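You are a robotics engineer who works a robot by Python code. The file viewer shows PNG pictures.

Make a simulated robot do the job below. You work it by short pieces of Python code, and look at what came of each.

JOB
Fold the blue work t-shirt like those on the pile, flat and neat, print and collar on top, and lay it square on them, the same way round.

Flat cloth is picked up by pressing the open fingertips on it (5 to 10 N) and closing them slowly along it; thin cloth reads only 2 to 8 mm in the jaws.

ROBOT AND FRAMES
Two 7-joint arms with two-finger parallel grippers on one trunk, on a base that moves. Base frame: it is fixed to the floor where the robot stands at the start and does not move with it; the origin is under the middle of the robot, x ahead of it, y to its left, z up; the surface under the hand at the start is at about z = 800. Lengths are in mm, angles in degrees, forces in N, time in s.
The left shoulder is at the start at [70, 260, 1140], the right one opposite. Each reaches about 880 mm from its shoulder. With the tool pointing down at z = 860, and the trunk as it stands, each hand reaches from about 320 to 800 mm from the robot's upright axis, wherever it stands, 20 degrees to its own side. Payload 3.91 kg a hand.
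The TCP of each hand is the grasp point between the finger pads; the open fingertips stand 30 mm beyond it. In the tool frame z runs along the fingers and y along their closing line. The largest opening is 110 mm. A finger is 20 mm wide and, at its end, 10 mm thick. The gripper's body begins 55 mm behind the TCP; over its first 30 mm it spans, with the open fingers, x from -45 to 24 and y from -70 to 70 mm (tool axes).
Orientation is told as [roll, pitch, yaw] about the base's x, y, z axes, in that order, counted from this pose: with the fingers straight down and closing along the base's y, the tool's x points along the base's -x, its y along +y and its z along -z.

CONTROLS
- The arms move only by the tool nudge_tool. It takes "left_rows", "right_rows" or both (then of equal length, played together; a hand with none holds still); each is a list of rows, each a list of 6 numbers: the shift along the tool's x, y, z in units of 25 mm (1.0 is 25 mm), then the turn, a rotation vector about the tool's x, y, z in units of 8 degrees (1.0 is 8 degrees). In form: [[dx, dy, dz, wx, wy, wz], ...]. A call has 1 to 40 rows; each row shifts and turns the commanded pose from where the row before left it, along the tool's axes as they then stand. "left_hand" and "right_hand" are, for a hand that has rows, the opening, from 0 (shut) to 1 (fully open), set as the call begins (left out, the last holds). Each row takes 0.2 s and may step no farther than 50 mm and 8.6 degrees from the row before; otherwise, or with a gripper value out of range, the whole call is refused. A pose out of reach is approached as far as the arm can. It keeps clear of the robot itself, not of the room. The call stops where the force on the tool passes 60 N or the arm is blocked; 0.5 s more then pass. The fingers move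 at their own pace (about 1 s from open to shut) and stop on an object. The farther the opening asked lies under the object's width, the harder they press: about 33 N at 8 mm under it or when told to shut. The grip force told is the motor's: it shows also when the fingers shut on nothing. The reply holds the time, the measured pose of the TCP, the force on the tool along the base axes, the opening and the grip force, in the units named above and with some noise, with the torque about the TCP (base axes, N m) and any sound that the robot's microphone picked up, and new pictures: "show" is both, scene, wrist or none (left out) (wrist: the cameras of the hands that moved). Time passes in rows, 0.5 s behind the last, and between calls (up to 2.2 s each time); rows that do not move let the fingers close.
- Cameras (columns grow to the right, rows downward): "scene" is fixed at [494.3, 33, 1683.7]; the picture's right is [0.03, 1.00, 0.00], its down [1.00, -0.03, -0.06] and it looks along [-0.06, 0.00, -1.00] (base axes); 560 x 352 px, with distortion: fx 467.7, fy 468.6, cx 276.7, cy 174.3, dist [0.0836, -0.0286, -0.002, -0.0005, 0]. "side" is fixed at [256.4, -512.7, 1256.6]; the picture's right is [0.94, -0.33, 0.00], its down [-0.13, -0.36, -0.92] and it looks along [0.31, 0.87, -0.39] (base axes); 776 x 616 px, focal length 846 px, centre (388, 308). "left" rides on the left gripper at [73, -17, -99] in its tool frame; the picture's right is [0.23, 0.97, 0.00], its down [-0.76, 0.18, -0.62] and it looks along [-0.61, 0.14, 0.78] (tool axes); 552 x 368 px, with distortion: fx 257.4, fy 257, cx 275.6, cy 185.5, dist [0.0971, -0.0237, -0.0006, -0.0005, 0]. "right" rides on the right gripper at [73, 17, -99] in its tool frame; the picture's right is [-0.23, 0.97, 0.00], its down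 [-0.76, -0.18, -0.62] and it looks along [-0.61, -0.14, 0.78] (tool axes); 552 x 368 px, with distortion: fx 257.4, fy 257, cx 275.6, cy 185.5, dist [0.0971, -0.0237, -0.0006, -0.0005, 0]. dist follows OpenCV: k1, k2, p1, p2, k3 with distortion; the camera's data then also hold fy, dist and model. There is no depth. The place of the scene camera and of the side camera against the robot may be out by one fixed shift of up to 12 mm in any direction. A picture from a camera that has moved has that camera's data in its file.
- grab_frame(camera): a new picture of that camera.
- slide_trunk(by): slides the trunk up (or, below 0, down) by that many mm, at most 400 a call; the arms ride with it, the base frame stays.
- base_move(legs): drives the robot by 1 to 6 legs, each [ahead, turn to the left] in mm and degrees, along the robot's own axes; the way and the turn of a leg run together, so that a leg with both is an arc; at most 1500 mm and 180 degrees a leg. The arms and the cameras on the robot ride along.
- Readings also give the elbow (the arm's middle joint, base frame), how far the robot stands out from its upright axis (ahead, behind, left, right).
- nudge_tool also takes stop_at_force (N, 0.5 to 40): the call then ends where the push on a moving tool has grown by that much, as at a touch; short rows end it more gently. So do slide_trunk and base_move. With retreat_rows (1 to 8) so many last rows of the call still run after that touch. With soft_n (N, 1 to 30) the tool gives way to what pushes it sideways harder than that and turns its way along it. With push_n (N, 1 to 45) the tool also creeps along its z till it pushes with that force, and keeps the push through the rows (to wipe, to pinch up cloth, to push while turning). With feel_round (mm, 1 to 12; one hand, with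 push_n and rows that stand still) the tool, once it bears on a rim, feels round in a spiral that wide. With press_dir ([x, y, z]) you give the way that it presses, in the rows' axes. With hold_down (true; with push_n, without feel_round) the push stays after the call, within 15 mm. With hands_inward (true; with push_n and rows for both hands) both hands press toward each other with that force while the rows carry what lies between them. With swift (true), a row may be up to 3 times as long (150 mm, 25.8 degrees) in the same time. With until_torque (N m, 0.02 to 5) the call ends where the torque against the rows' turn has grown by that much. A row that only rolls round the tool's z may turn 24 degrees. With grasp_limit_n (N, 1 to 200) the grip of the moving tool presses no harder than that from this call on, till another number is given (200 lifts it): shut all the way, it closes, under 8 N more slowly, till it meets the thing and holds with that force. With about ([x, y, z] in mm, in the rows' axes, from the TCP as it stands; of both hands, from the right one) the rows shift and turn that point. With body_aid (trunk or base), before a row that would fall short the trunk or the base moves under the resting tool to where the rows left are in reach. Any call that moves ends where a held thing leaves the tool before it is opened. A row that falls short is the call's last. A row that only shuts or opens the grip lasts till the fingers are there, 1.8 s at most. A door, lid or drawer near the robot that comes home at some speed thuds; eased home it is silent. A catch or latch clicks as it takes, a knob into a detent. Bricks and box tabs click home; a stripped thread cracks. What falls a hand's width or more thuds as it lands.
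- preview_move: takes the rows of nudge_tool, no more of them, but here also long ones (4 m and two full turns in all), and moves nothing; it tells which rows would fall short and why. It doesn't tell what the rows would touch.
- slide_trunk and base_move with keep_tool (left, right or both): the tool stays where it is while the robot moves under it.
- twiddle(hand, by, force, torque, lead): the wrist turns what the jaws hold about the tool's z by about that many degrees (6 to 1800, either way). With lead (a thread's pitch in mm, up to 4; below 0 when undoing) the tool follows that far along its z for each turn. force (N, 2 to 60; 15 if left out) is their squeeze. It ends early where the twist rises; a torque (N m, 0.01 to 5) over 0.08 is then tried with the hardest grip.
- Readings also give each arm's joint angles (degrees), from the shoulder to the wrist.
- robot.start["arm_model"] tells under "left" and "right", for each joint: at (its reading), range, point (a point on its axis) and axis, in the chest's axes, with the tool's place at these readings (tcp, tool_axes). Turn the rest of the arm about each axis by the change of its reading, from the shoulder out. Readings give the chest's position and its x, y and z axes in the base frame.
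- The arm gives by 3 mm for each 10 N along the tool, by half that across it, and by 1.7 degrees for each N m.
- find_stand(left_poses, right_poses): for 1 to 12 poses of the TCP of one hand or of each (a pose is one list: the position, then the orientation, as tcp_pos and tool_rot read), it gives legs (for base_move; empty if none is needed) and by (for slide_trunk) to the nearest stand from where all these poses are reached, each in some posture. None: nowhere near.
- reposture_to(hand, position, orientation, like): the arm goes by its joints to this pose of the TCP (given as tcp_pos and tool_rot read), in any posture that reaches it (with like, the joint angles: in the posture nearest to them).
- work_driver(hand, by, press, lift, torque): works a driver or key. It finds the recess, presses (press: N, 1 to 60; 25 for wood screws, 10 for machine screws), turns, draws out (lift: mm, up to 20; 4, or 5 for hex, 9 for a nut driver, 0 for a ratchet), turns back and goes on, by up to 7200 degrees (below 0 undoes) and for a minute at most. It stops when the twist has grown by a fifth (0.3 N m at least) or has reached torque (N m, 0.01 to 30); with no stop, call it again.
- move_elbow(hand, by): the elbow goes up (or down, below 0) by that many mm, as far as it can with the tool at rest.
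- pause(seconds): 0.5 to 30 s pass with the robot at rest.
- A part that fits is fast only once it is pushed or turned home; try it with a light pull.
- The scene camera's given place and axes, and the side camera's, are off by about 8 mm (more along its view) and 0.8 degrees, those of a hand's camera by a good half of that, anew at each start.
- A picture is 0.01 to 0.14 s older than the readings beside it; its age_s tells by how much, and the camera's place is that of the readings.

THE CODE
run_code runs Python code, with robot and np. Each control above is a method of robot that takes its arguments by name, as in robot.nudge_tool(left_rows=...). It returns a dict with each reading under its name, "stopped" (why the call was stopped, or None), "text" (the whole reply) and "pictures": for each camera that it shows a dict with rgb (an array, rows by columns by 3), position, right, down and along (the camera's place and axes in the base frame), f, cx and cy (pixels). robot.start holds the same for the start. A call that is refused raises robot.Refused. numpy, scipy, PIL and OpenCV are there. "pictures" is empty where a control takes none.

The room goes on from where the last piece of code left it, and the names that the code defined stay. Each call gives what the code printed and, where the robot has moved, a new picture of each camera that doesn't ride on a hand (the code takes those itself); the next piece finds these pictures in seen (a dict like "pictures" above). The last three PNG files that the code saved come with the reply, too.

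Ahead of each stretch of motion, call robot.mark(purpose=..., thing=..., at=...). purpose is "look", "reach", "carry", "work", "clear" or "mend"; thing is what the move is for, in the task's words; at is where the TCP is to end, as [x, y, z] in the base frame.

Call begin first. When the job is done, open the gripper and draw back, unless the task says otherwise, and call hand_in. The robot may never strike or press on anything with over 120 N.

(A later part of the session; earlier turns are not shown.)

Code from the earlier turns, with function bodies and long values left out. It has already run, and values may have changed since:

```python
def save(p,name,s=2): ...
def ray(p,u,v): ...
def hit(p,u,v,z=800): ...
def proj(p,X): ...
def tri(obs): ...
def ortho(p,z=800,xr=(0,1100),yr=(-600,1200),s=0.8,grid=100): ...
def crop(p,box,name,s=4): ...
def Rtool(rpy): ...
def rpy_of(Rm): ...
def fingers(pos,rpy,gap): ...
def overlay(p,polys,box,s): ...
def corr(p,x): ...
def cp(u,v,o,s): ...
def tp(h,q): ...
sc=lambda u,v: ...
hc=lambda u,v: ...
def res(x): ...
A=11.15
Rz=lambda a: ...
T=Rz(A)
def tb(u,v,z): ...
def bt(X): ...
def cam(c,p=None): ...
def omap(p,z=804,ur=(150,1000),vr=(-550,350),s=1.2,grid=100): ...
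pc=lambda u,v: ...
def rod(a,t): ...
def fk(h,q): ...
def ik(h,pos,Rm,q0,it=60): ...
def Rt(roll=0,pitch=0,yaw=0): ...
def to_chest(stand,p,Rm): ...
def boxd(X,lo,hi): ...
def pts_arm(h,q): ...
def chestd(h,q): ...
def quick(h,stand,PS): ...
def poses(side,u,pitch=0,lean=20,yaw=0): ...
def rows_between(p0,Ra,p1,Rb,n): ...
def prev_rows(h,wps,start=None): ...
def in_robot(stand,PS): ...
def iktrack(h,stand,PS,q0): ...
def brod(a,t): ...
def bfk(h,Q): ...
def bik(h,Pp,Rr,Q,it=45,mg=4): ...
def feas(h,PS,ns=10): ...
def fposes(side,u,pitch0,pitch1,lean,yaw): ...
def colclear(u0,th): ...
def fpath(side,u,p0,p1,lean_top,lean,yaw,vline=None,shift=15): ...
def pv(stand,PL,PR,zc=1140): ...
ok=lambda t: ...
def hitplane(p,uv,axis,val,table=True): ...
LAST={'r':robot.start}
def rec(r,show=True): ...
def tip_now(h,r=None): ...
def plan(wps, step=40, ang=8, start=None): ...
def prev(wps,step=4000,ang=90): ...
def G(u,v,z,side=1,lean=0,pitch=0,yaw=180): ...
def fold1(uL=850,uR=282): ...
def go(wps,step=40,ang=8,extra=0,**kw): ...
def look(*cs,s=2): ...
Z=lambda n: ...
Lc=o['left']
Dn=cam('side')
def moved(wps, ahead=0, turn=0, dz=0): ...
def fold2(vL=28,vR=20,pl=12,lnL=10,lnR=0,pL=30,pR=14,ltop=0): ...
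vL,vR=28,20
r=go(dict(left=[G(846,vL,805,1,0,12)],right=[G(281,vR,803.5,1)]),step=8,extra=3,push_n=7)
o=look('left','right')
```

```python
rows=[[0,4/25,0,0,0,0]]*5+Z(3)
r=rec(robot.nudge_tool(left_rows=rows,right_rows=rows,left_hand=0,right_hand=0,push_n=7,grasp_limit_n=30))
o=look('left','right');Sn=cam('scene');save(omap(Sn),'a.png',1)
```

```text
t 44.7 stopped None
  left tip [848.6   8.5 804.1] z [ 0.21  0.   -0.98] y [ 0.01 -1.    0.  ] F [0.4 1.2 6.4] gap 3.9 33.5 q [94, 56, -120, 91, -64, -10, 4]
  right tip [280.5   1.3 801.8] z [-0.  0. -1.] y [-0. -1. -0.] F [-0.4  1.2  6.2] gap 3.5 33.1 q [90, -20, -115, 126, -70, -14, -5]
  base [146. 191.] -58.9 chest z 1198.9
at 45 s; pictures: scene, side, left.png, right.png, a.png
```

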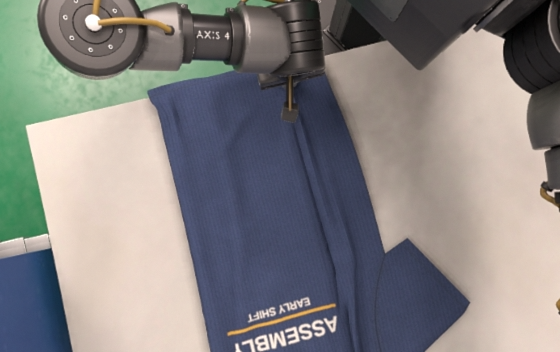

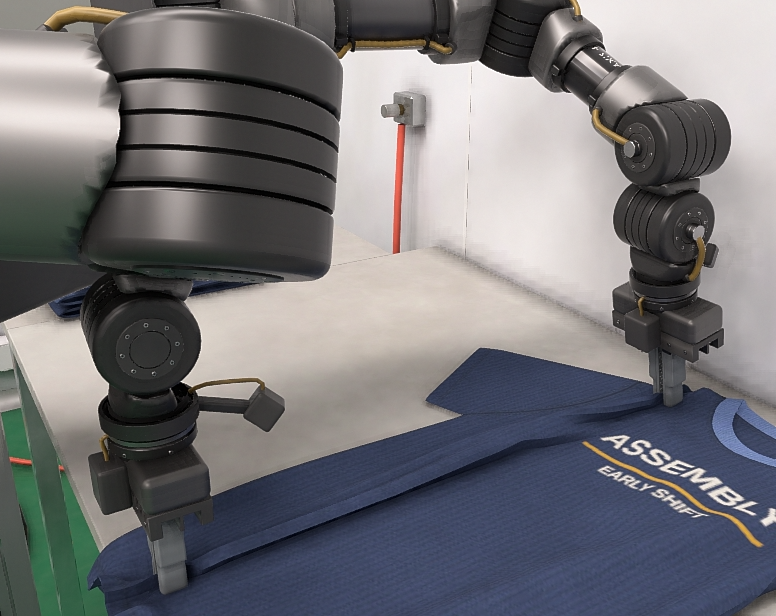

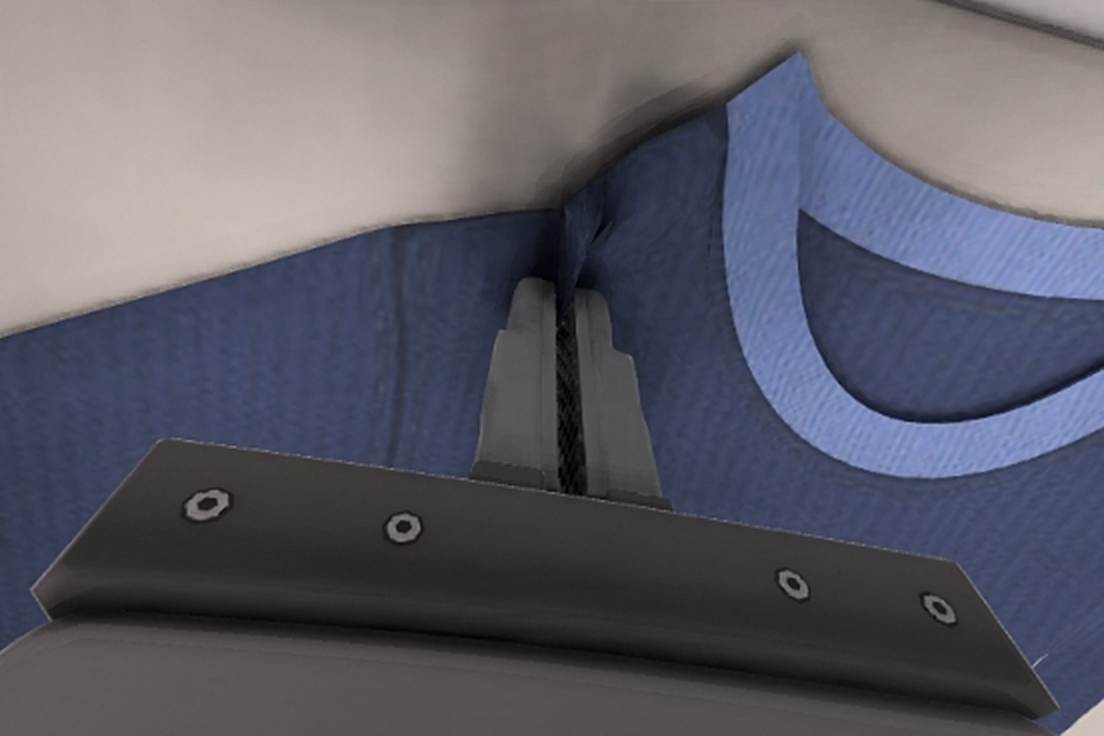

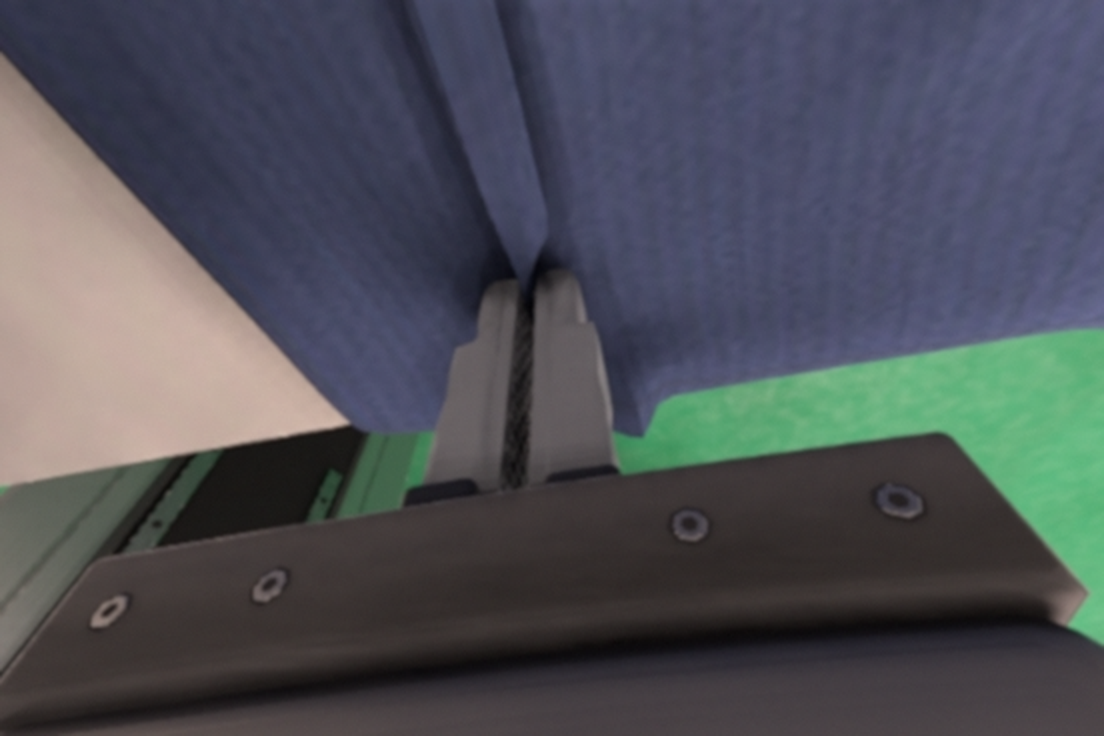

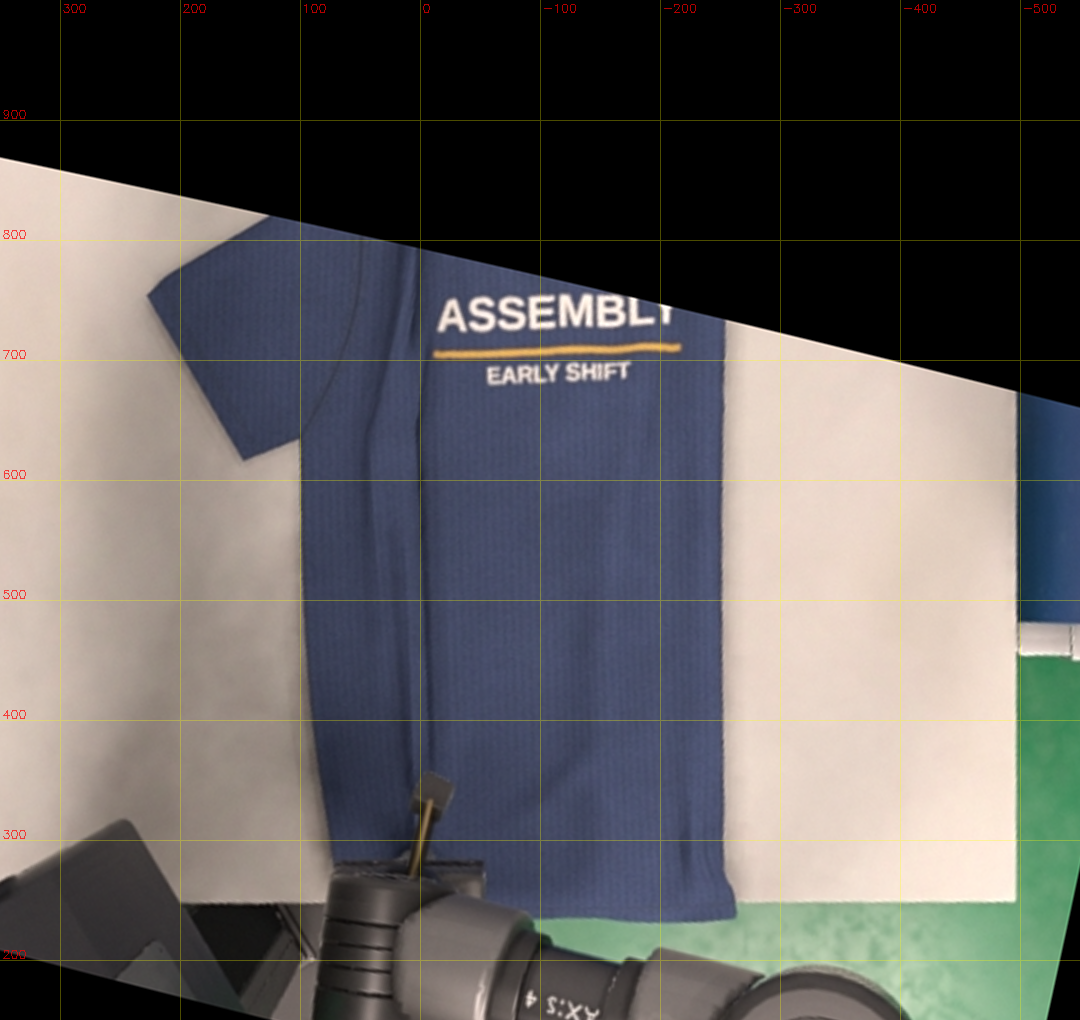

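```python
a,b=8.5,1.3
up=dict(left=[G(849,a-12,825,1,0,13),G(850,a-115,925,1,0,20),G(850,a-240,1050,1,4,28)],right=[G(280,b-12,825,1),G(279,b-115,925,1,0,-6),G(279,b-240,1050,1,5,-12)])
dn=dict(left=[G(850,a-90,900,1,7,26),G(850,a+26,814,1,10,24)],right=[G(279,b-90,900,1,2,-12),G(279,b+26,812,1,0,-12)])
t,e=prev({h:up[h]+dn[h] for h in up},30,8);print(t)
if t.startswith('every'):
    robot.mark(purpose='work',thing='blue work t-shirt, fold the left side under',at=[float(x) for x in tb(836,a-238,1077)])
    r=go(up,step=[12,25,28],grasp_limit_n=200)
    o=look('left','right')
```

```text
every row is in reach
t 49.0 stopped None
  left tip [ 849.3 -233.3 1046.9] z [ 0.47 -0.06 -0.88] y [-0.01 -1.    0.07] F [-0.9 -0.6 -1.3] gap 3.9 33.0 q [113, 18, -126, 55, -77, 6, 4]
  right tip [ 280.2 -240.1 1046.5] z [-0.21 -0.09 -0.97] y [ 0.   -1.    0.09] F [ 1.5  0.1 -0.9] gap 3.5 32.8 q [130, 4, -117, 111, -68, 34, -49]
  base [146. 191.] -58.9 chest z 1199.5
at 50 s; pictures: scene, side, left.png, right.png
```

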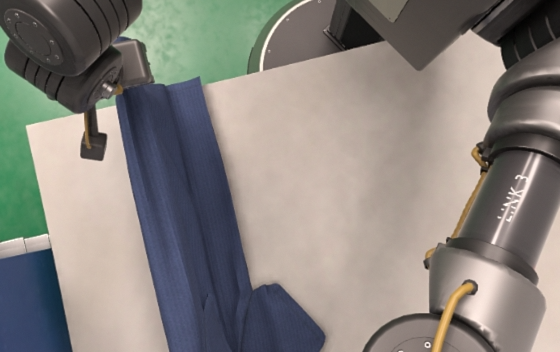

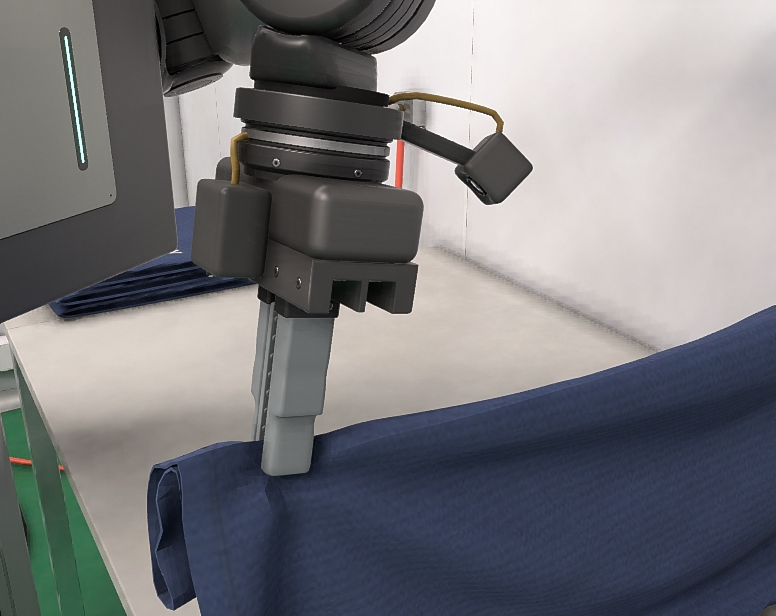

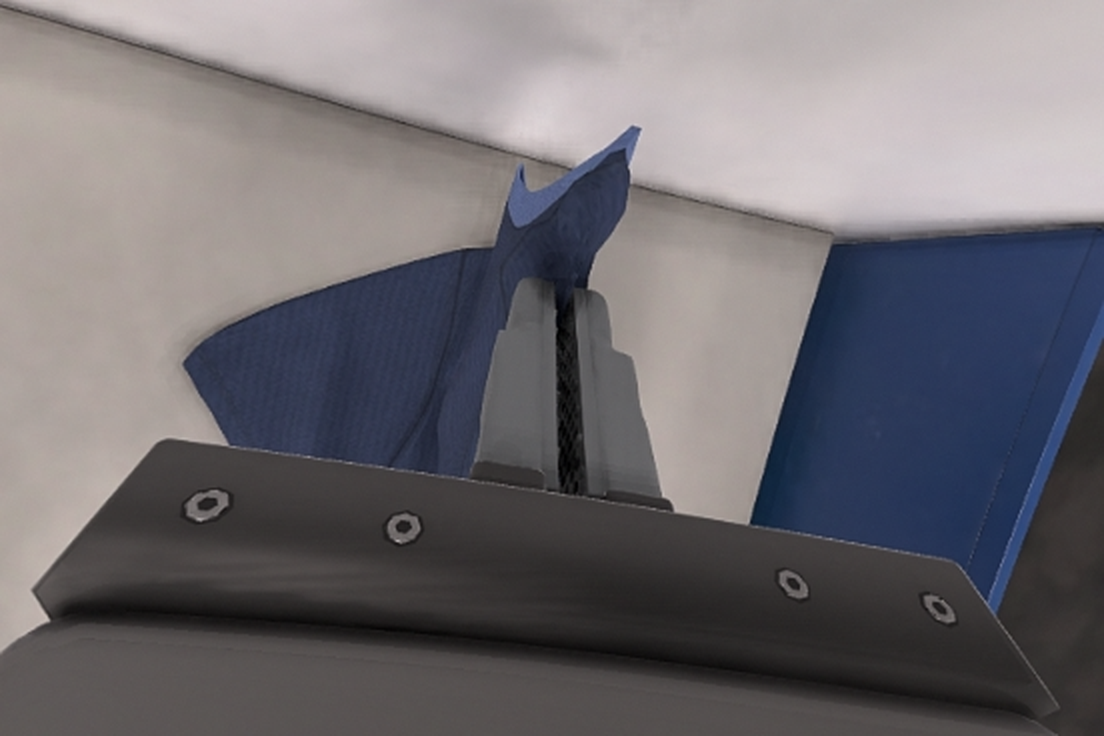

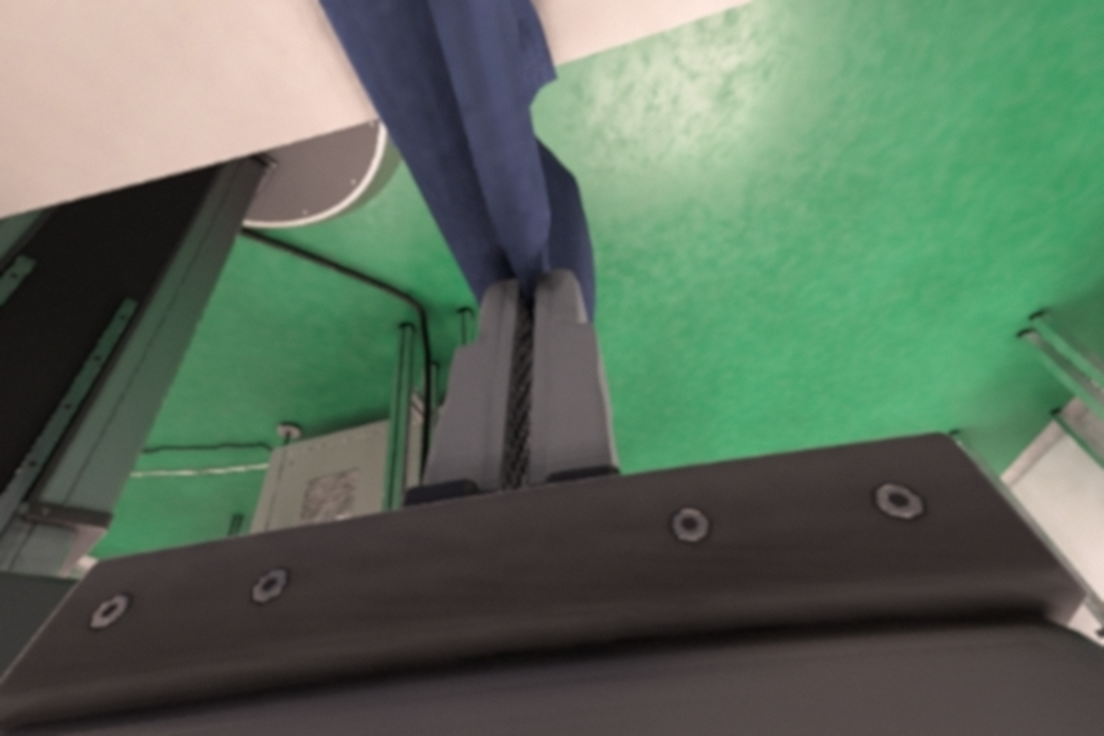

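```python
Sn=cam('scene');crop(Sn,(130,230,340,352),'a.png',6);crop(o['left'],(80,50,340,240),'b.png',4);save(omap(Sn,806,(200,800),(-400,100),2,50),'c.png',1)
```

```text
at 50 s; pictures: a.png, b.png, c.png
```

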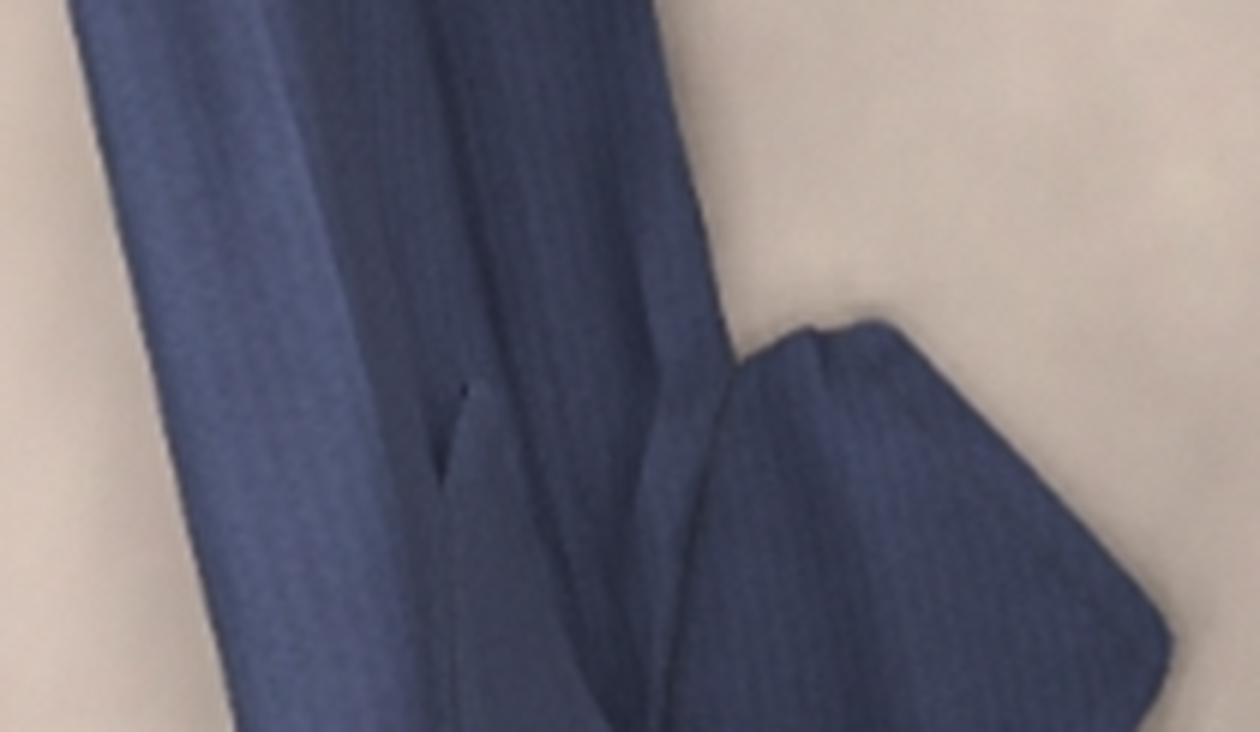

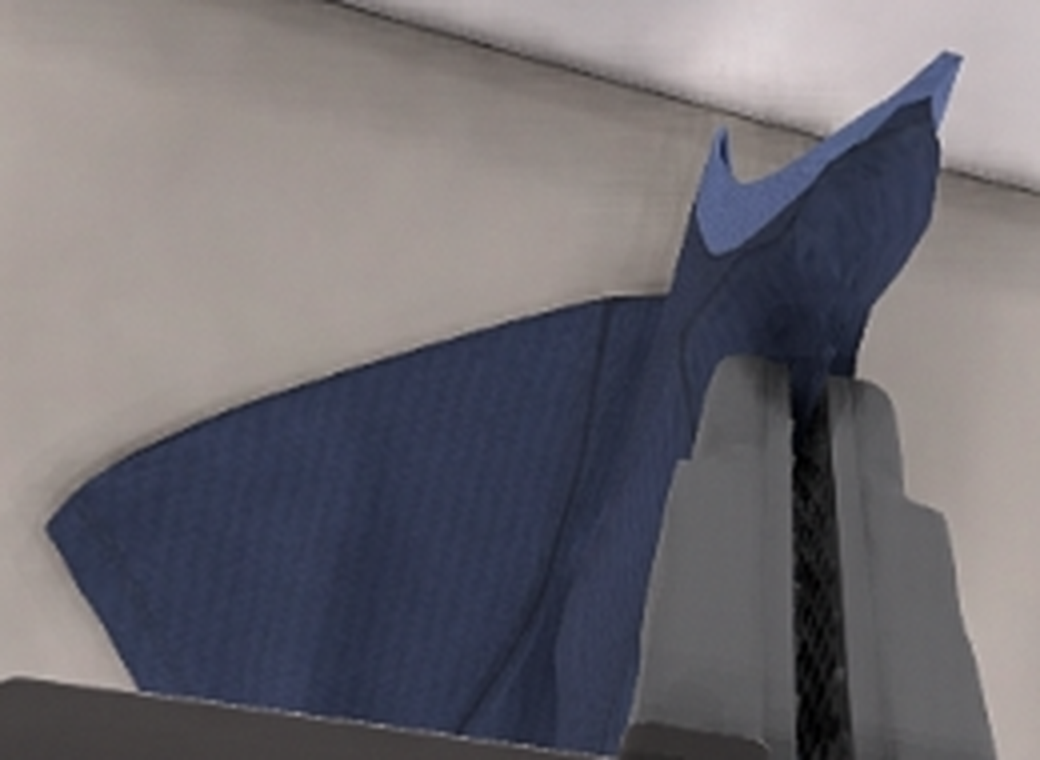

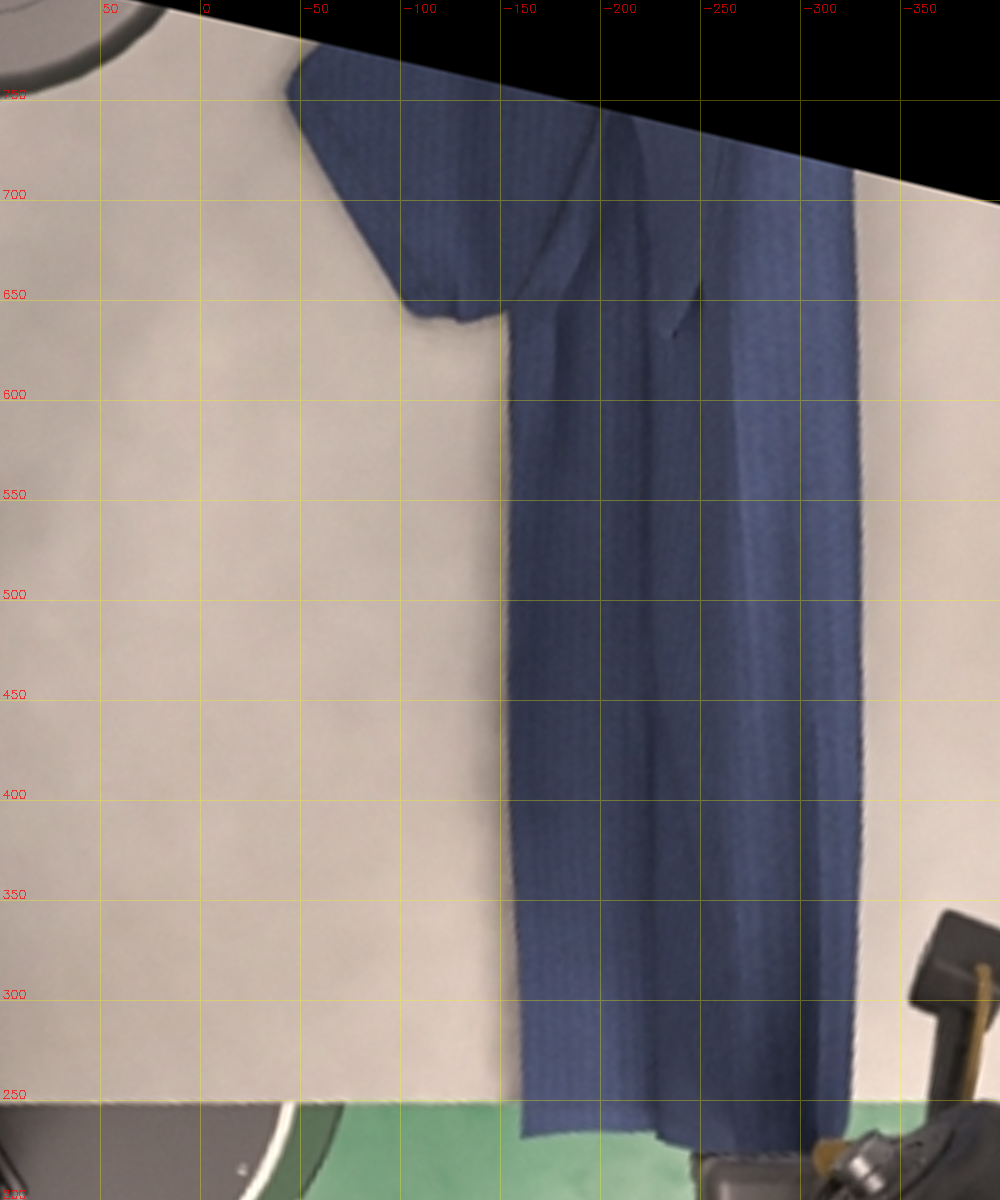

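```python
dn=dict(left=[G(850,a-243,1068,1,8,30),G(850,a-222,1045,1,8,29),G(850,a-195,1016,1,8,28),G(850,a-90,903,1,8,26),G(850,a-40,862,1,9,25)],
        right=[G(279,b-243,1064,1,6,-12),G(279,b-222,1042,1,6,-12),G(279,b-195,1014,1,6,-12),G(279,b-90,901,1,4,-12),G(279,b-40,860,1,2,-12)])
robot.mark(purpose='work',thing='blue work t-shirt, fold the left side under',at=[float(x) for x in tb(838,a+28,842)])
r=go(dn,step=[12,16,20,23,17])
if r:o=look('left','right');Sn=cam('scene');save(omap(Sn,806,(200,800),(-400,100),2,50),'c.png',1)
```

```text
t 54.1 stopped None
  left tip [848.6 -33.3 859.7] z [ 0.42 -0.14 -0.9 ] y [ 0.   -0.99  0.16] F [-1.4  0.2 -0.2] gap 3.8 33.6 q [102, 55, -123, 103, -64, -25, 17]
  right tip [280.1 -38.1 861. ] z [-0.21 -0.03 -0.98] y [-0.   -1.    0.03] F [ 0.3 -0.3 -0.3] gap 3.5 32.9 q [105, -20, -114, 122, -63, 9, -11]
  base [146. 191.] -58.9 chest z 1199.7
at 55 s; pictures: scene, side, left.png, right.png, c.png
```

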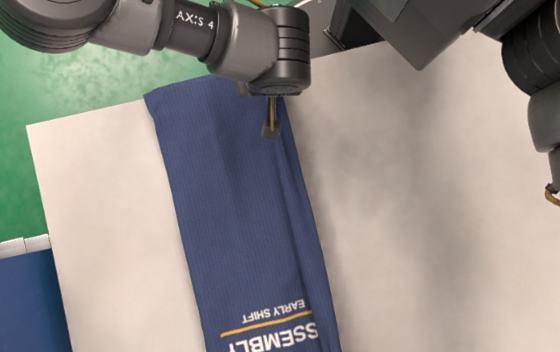

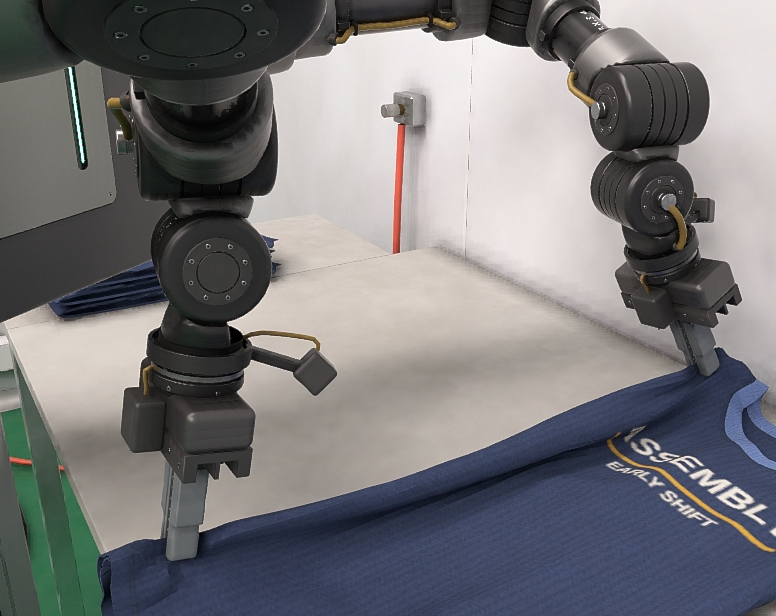

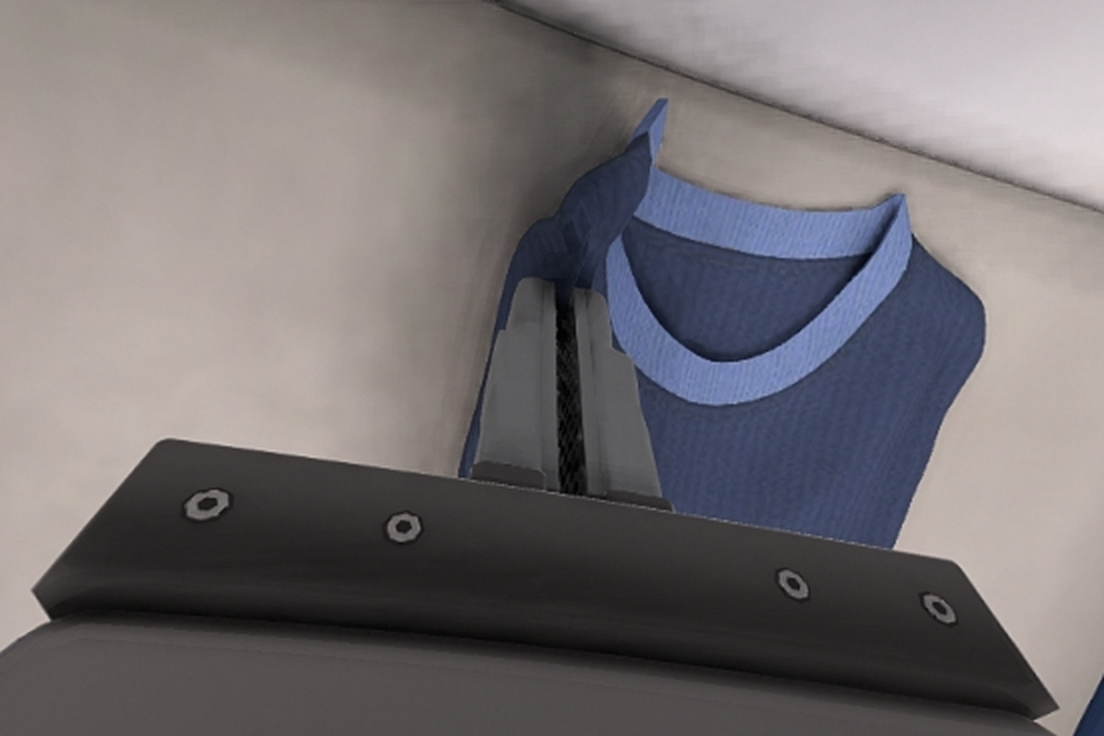

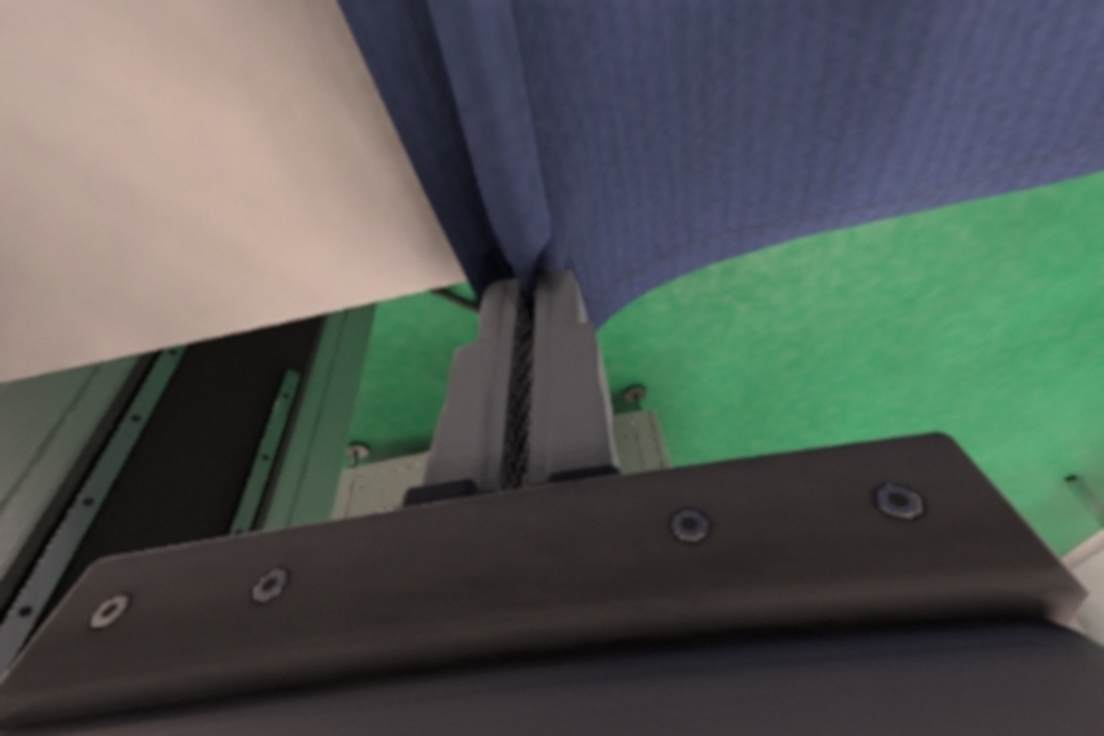

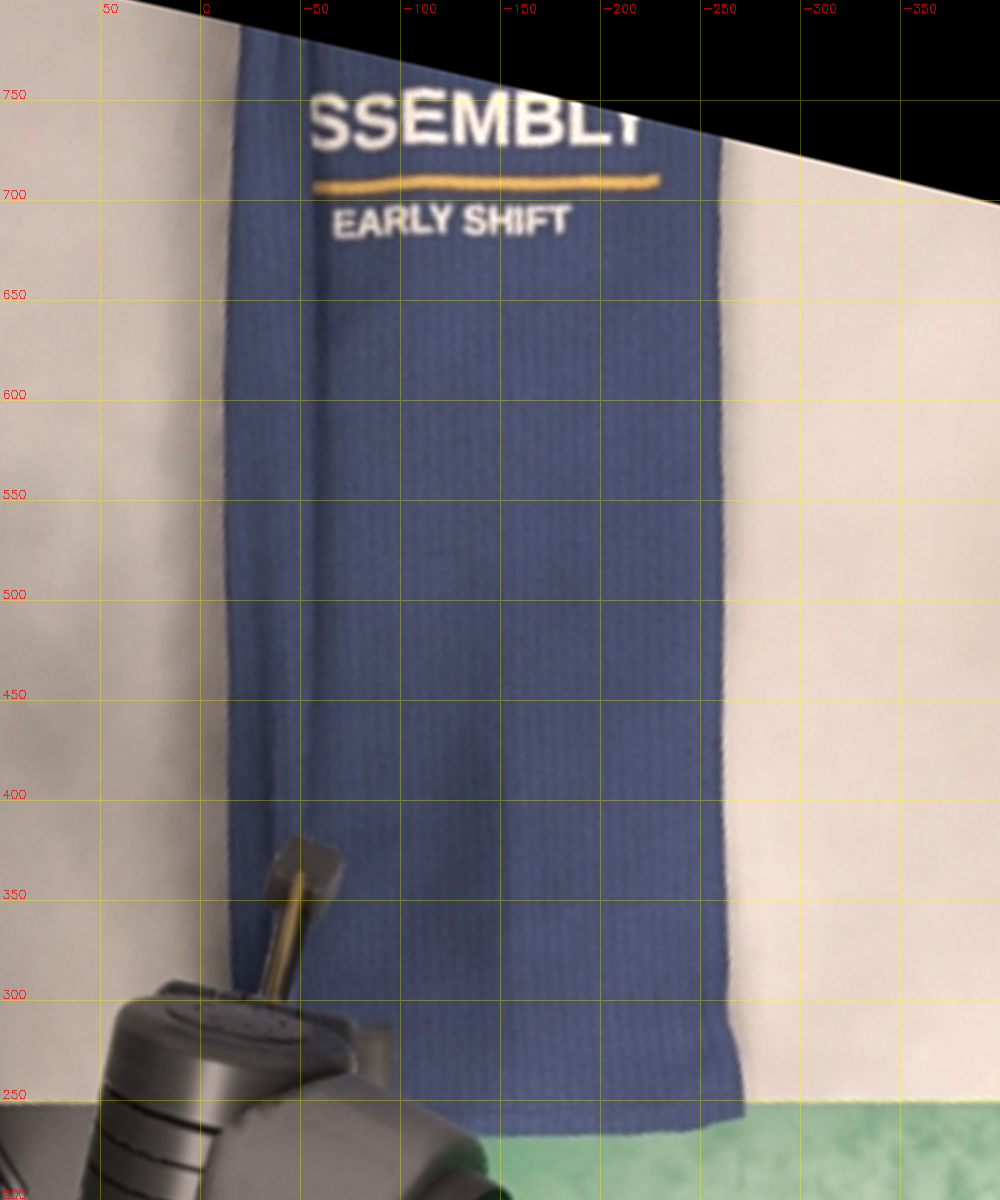

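```python
dn=dict(left=[G(850,a-8,835,1,10,24),G(850,a+13,817,1,10,24)],right=[G(279,b-8,832,1,1,-12),G(279,b+13,813,1,0,-12)])
r=go(dn,step=[16,10])
if r:o=look('left','right');Sn=cam('scene');save(omap(Sn,810,(200,800),(-400,100),2,50),'c.png',1)
```

```text
t 56.5 stopped None
  left tip [850.   22.5 817.1] z [ 0.4  -0.16 -0.9 ] y [-0.   -0.98  0.18] F [-1.7 -0.2  0. ] gap 3.8 33.3 q [96, 64, -122, 107, -58, -30, 10]
  right tip [279.4  13.  815.4] z [-0.21 -0.   -0.98] y [-0.01 -1.    0.  ] F [ 1.4 -0.4  0.4] gap 3.5 33.1 q [90, -24, -111, 118, -73, 2, -9]
  base [146. 191.] -58.9 chest z 1194.6
at 57 s; pictures: scene, side, left.png, right.png, c.png
```

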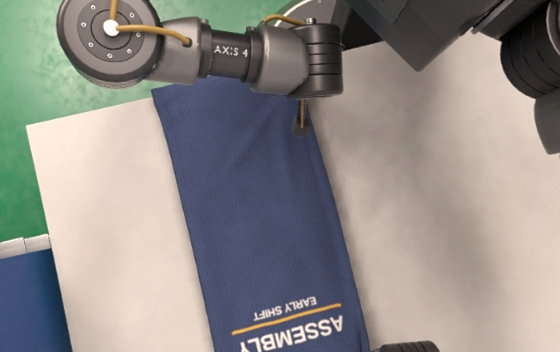

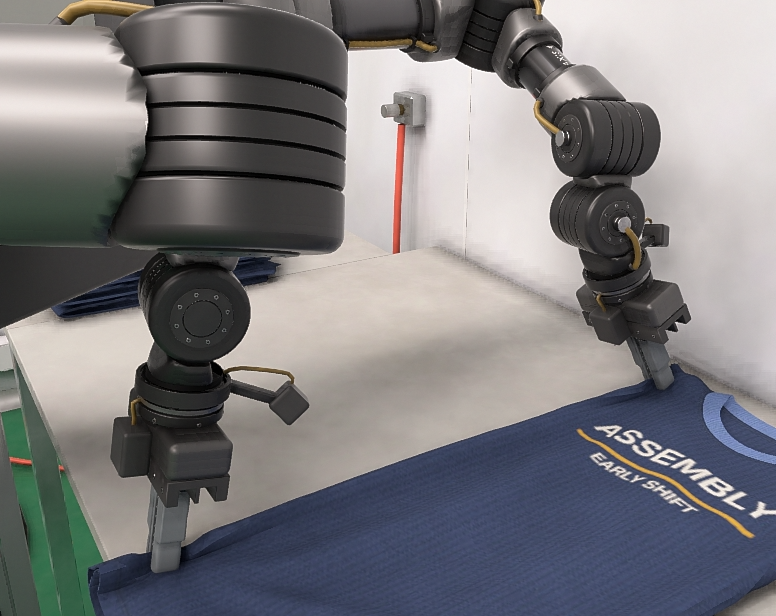

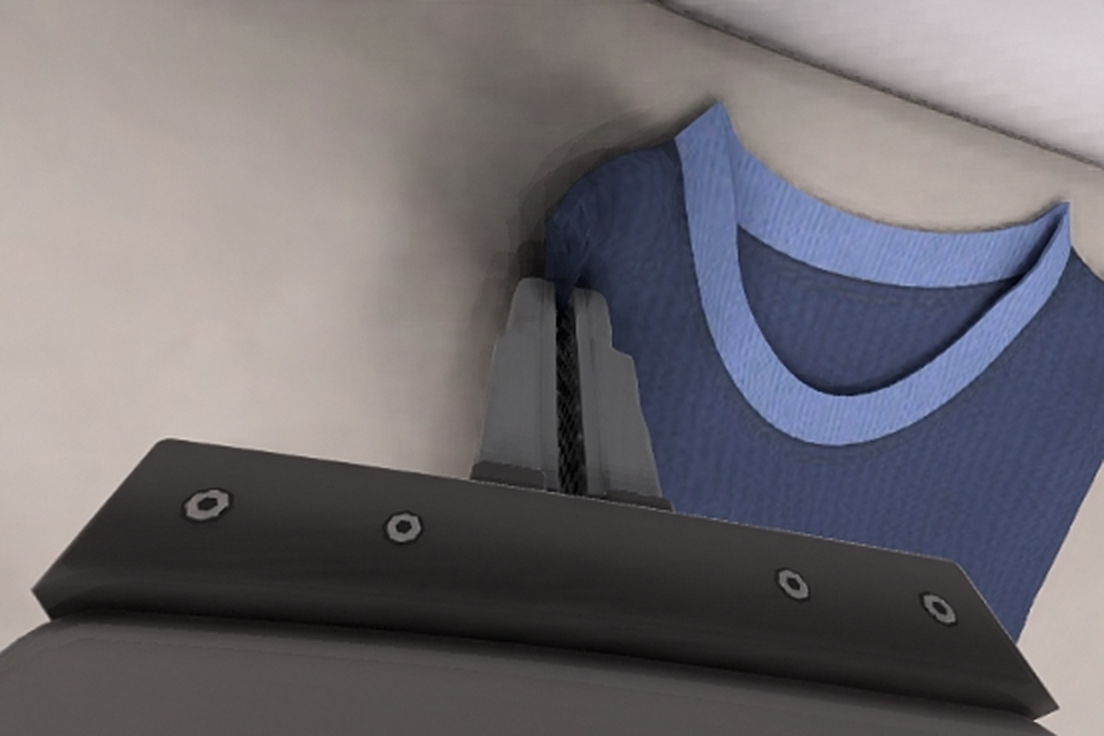

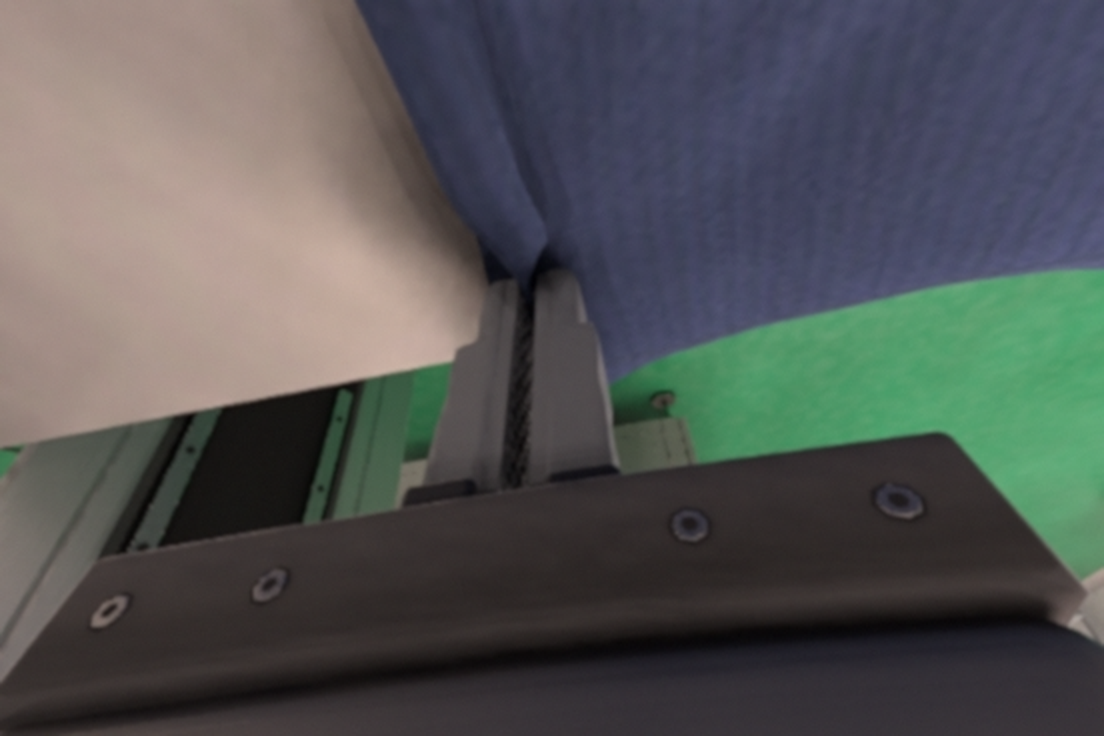

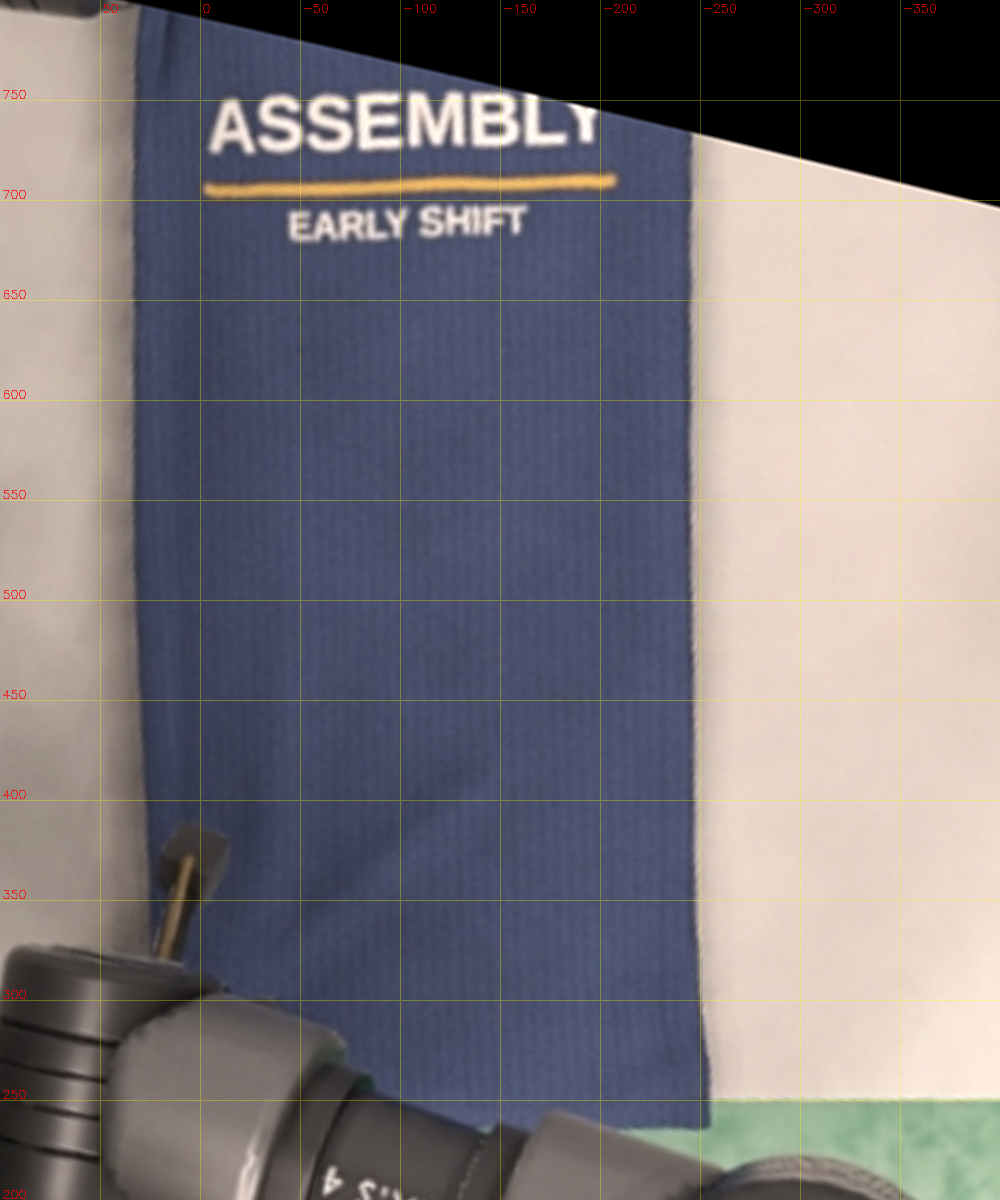

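```python
def H(u,v,z,yaw=-90,pitch=0,roll=0): return (np.array([u,v,z],float),Rt(roll,-pitch,yaw))
rel=dict(left=[G(847,26,838,1,10,24),G(830,25,885,1,4,16)],right=[G(281,10,835,1,0,-10),G(290,-15,885,1,0,-4)])
for tu in(0,10,18):
  for yr in(-90,90):
    w=dict(left=[H(700,20,900,-135),H(560,10,850),H(560,10,806),H(590,10,1000),H(600,10,1190)],right=[H(430,-180,900,-135 if yr<0 else 135),H(565,-224,850,yr),H(565,-224,806,yr),H(595,-224,1000,yr),H(605,-224,1190,yr)])
    w=moved(w,0,tu);t,e=prev({h:rel[h]+w[h] for h in w},70,15);print(tu,yr,e,[l[:150] for l in t.split('\n')])
Rc=o['right']
print([bt(hit(Rc,*hc(*q),0)).round() for q in[(663,400)]])
```

```text
0 -90 [1, 2, 6, 9, 10, 13, 16] ['right hand would fall short: row 9, 10, 11, 12, 13, 14, 15, 16 (row 9: joint 2 at its end (1 is at the shoulder); short by 49.0 mm and 15.0 degrees; n']
0 90 [1, 2, 6, 9, 10, 13, 16] ['right hand would fall short: row 9, 10, 11, 12, 13, 14, 15, 16 (row 9: joint 2 at its end (1 is at the shoulder); short by 49.0 mm and 15.0 degrees; n']
10 -90 [1, 2, 6, 9, 10, 13, 16] ["right hand would fall short: row 13, 14, 15, 16 (row 13: the arm would meet the robot's body; short by 19.0 mm and 0.0 degrees; no clear posture reach"]
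10 90 [1, 2, 6, 9, 10, 13, 16] ["right hand would fall short: row 13, 14, 15, 16 (row 13: the arm would meet the robot's body; short by 18.0 mm and 0.0 degrees; no clear posture reach"]
18 -90 [1, 2, 6, 9, 10, 13, 16] ["right hand would fall short: row 16 (row 16: the arm would meet the robot's body; short by 36.0 mm and 0.0 degrees; the last pose is in reach with the"]
18 90 [1, 2, 7, 10, 11, 14, 17] ["right hand would fall short: row 17 (row 17: the arm would meet the robot's body; short by 46.0 mm and 0.0 degrees; the last pose is in reach with the"]
[array([-936., -106.,    0.])]
at 57 s; pictures: scene, side
```

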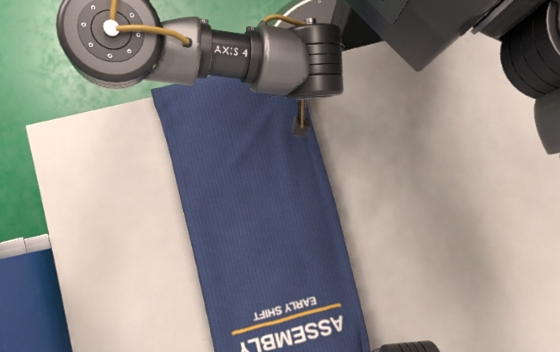

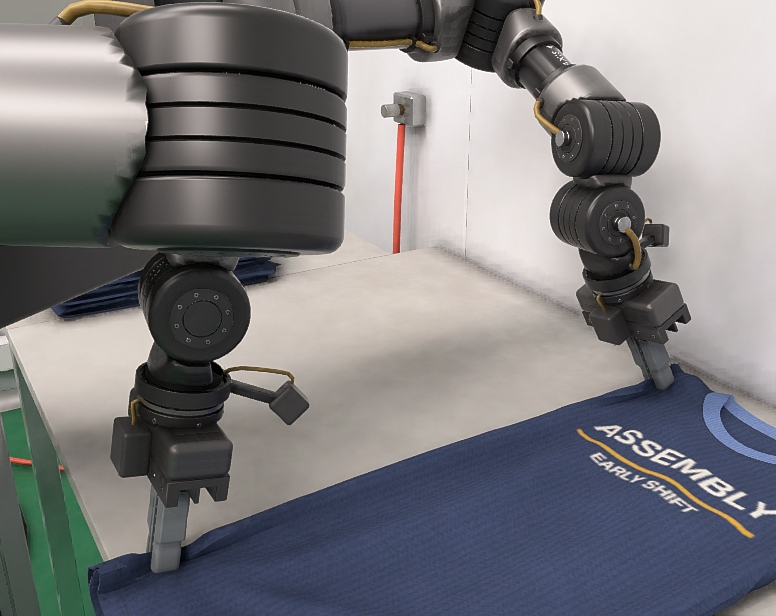

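```python
tu=22
w=moved(dict(left=[H(560,10,900),H(560,10,806),H(590,10,1000)],right=[H(565,-224,900),H(565,-224,806),H(595,-224,1000)]),0,tu)
t,e=prev({h:rel[h]+w[h] for h in w},70,15);print(t)
rows,e=plan({h:rel[h]+w[h][:1] for h in w},[12,25,42])
for k in rows:rows[k]=Z(3)+rows[k]
t2=robot.preview_move(**rows)['text'];print(t2)
if t.startswith('every') and t2.startswith('every'):
    robot.mark(purpose='clear',thing='blue work t-shirt',at=[float(x) for x in T@w['left'][0][0]+[0,0,30]])
    r=rec(robot.nudge_tool(**rows,left_hand=24/110,right_hand=24/110))
    Sa=cam('scene');Da=cam('side')
    robot.mark(purpose='reach',thing='blue work t-shirt, middle of the folded strip',at=[float(x) for x in tb(560,10,836)])
    r=rec(robot.base_move(legs=[[0,tu]]))
    o=look('left','right');Sn=cam('scene');save(np.hstack([omap(Sa,810,(200,800),(-350,100),1.5,50),omap(Sn,810,(200,800),(-350,100),1.5,50)]),'c.png',1)
```

```text
every row is in reach
every row is in reach
t 61.1 stopped None
  left tip [ 460.5 -130.6  899.7] z [ 0. -0. -1.] y [ 0.93 -0.38  0.  ] F [ 0.1  0.2 -0.6] gap 23.8 0.1 q [104, 14, -111, 116, -69, 5, 138]
  right tip [ 382.  -349.6  898.5] z [-0.  0. -1.] y [ 0.93 -0.37 -0.  ] F [-0.4 -0.1  0.1] gap 23.5 0.1 q [106, 2, -125, 78, -60, 23, -141]
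  base [146. 191.] -58.9 chest z 1194.9
t 63.1 stopped None
  left tip [559.7   9.9 900.2] z [ 0.  0. -1.] y [1. 0. 0.] F [-0.6 -0.9  0.1] gap 23.8 0.1 q [104, 14, -111, 116, -69, 5, 138]
  right tip [ 567.  -221.8  898. ] z [-0. -0. -1.] y [ 1.    0.01 -0.  ] F [0.  0.  0.3] gap 23.5 0.0 q [106, 2, -124, 78, -60, 23, -141]
  base [143. 191.] -36.9 chest z 1194.9
at 63 s; pictures: scene, side, left.png, right.png, c.png
```

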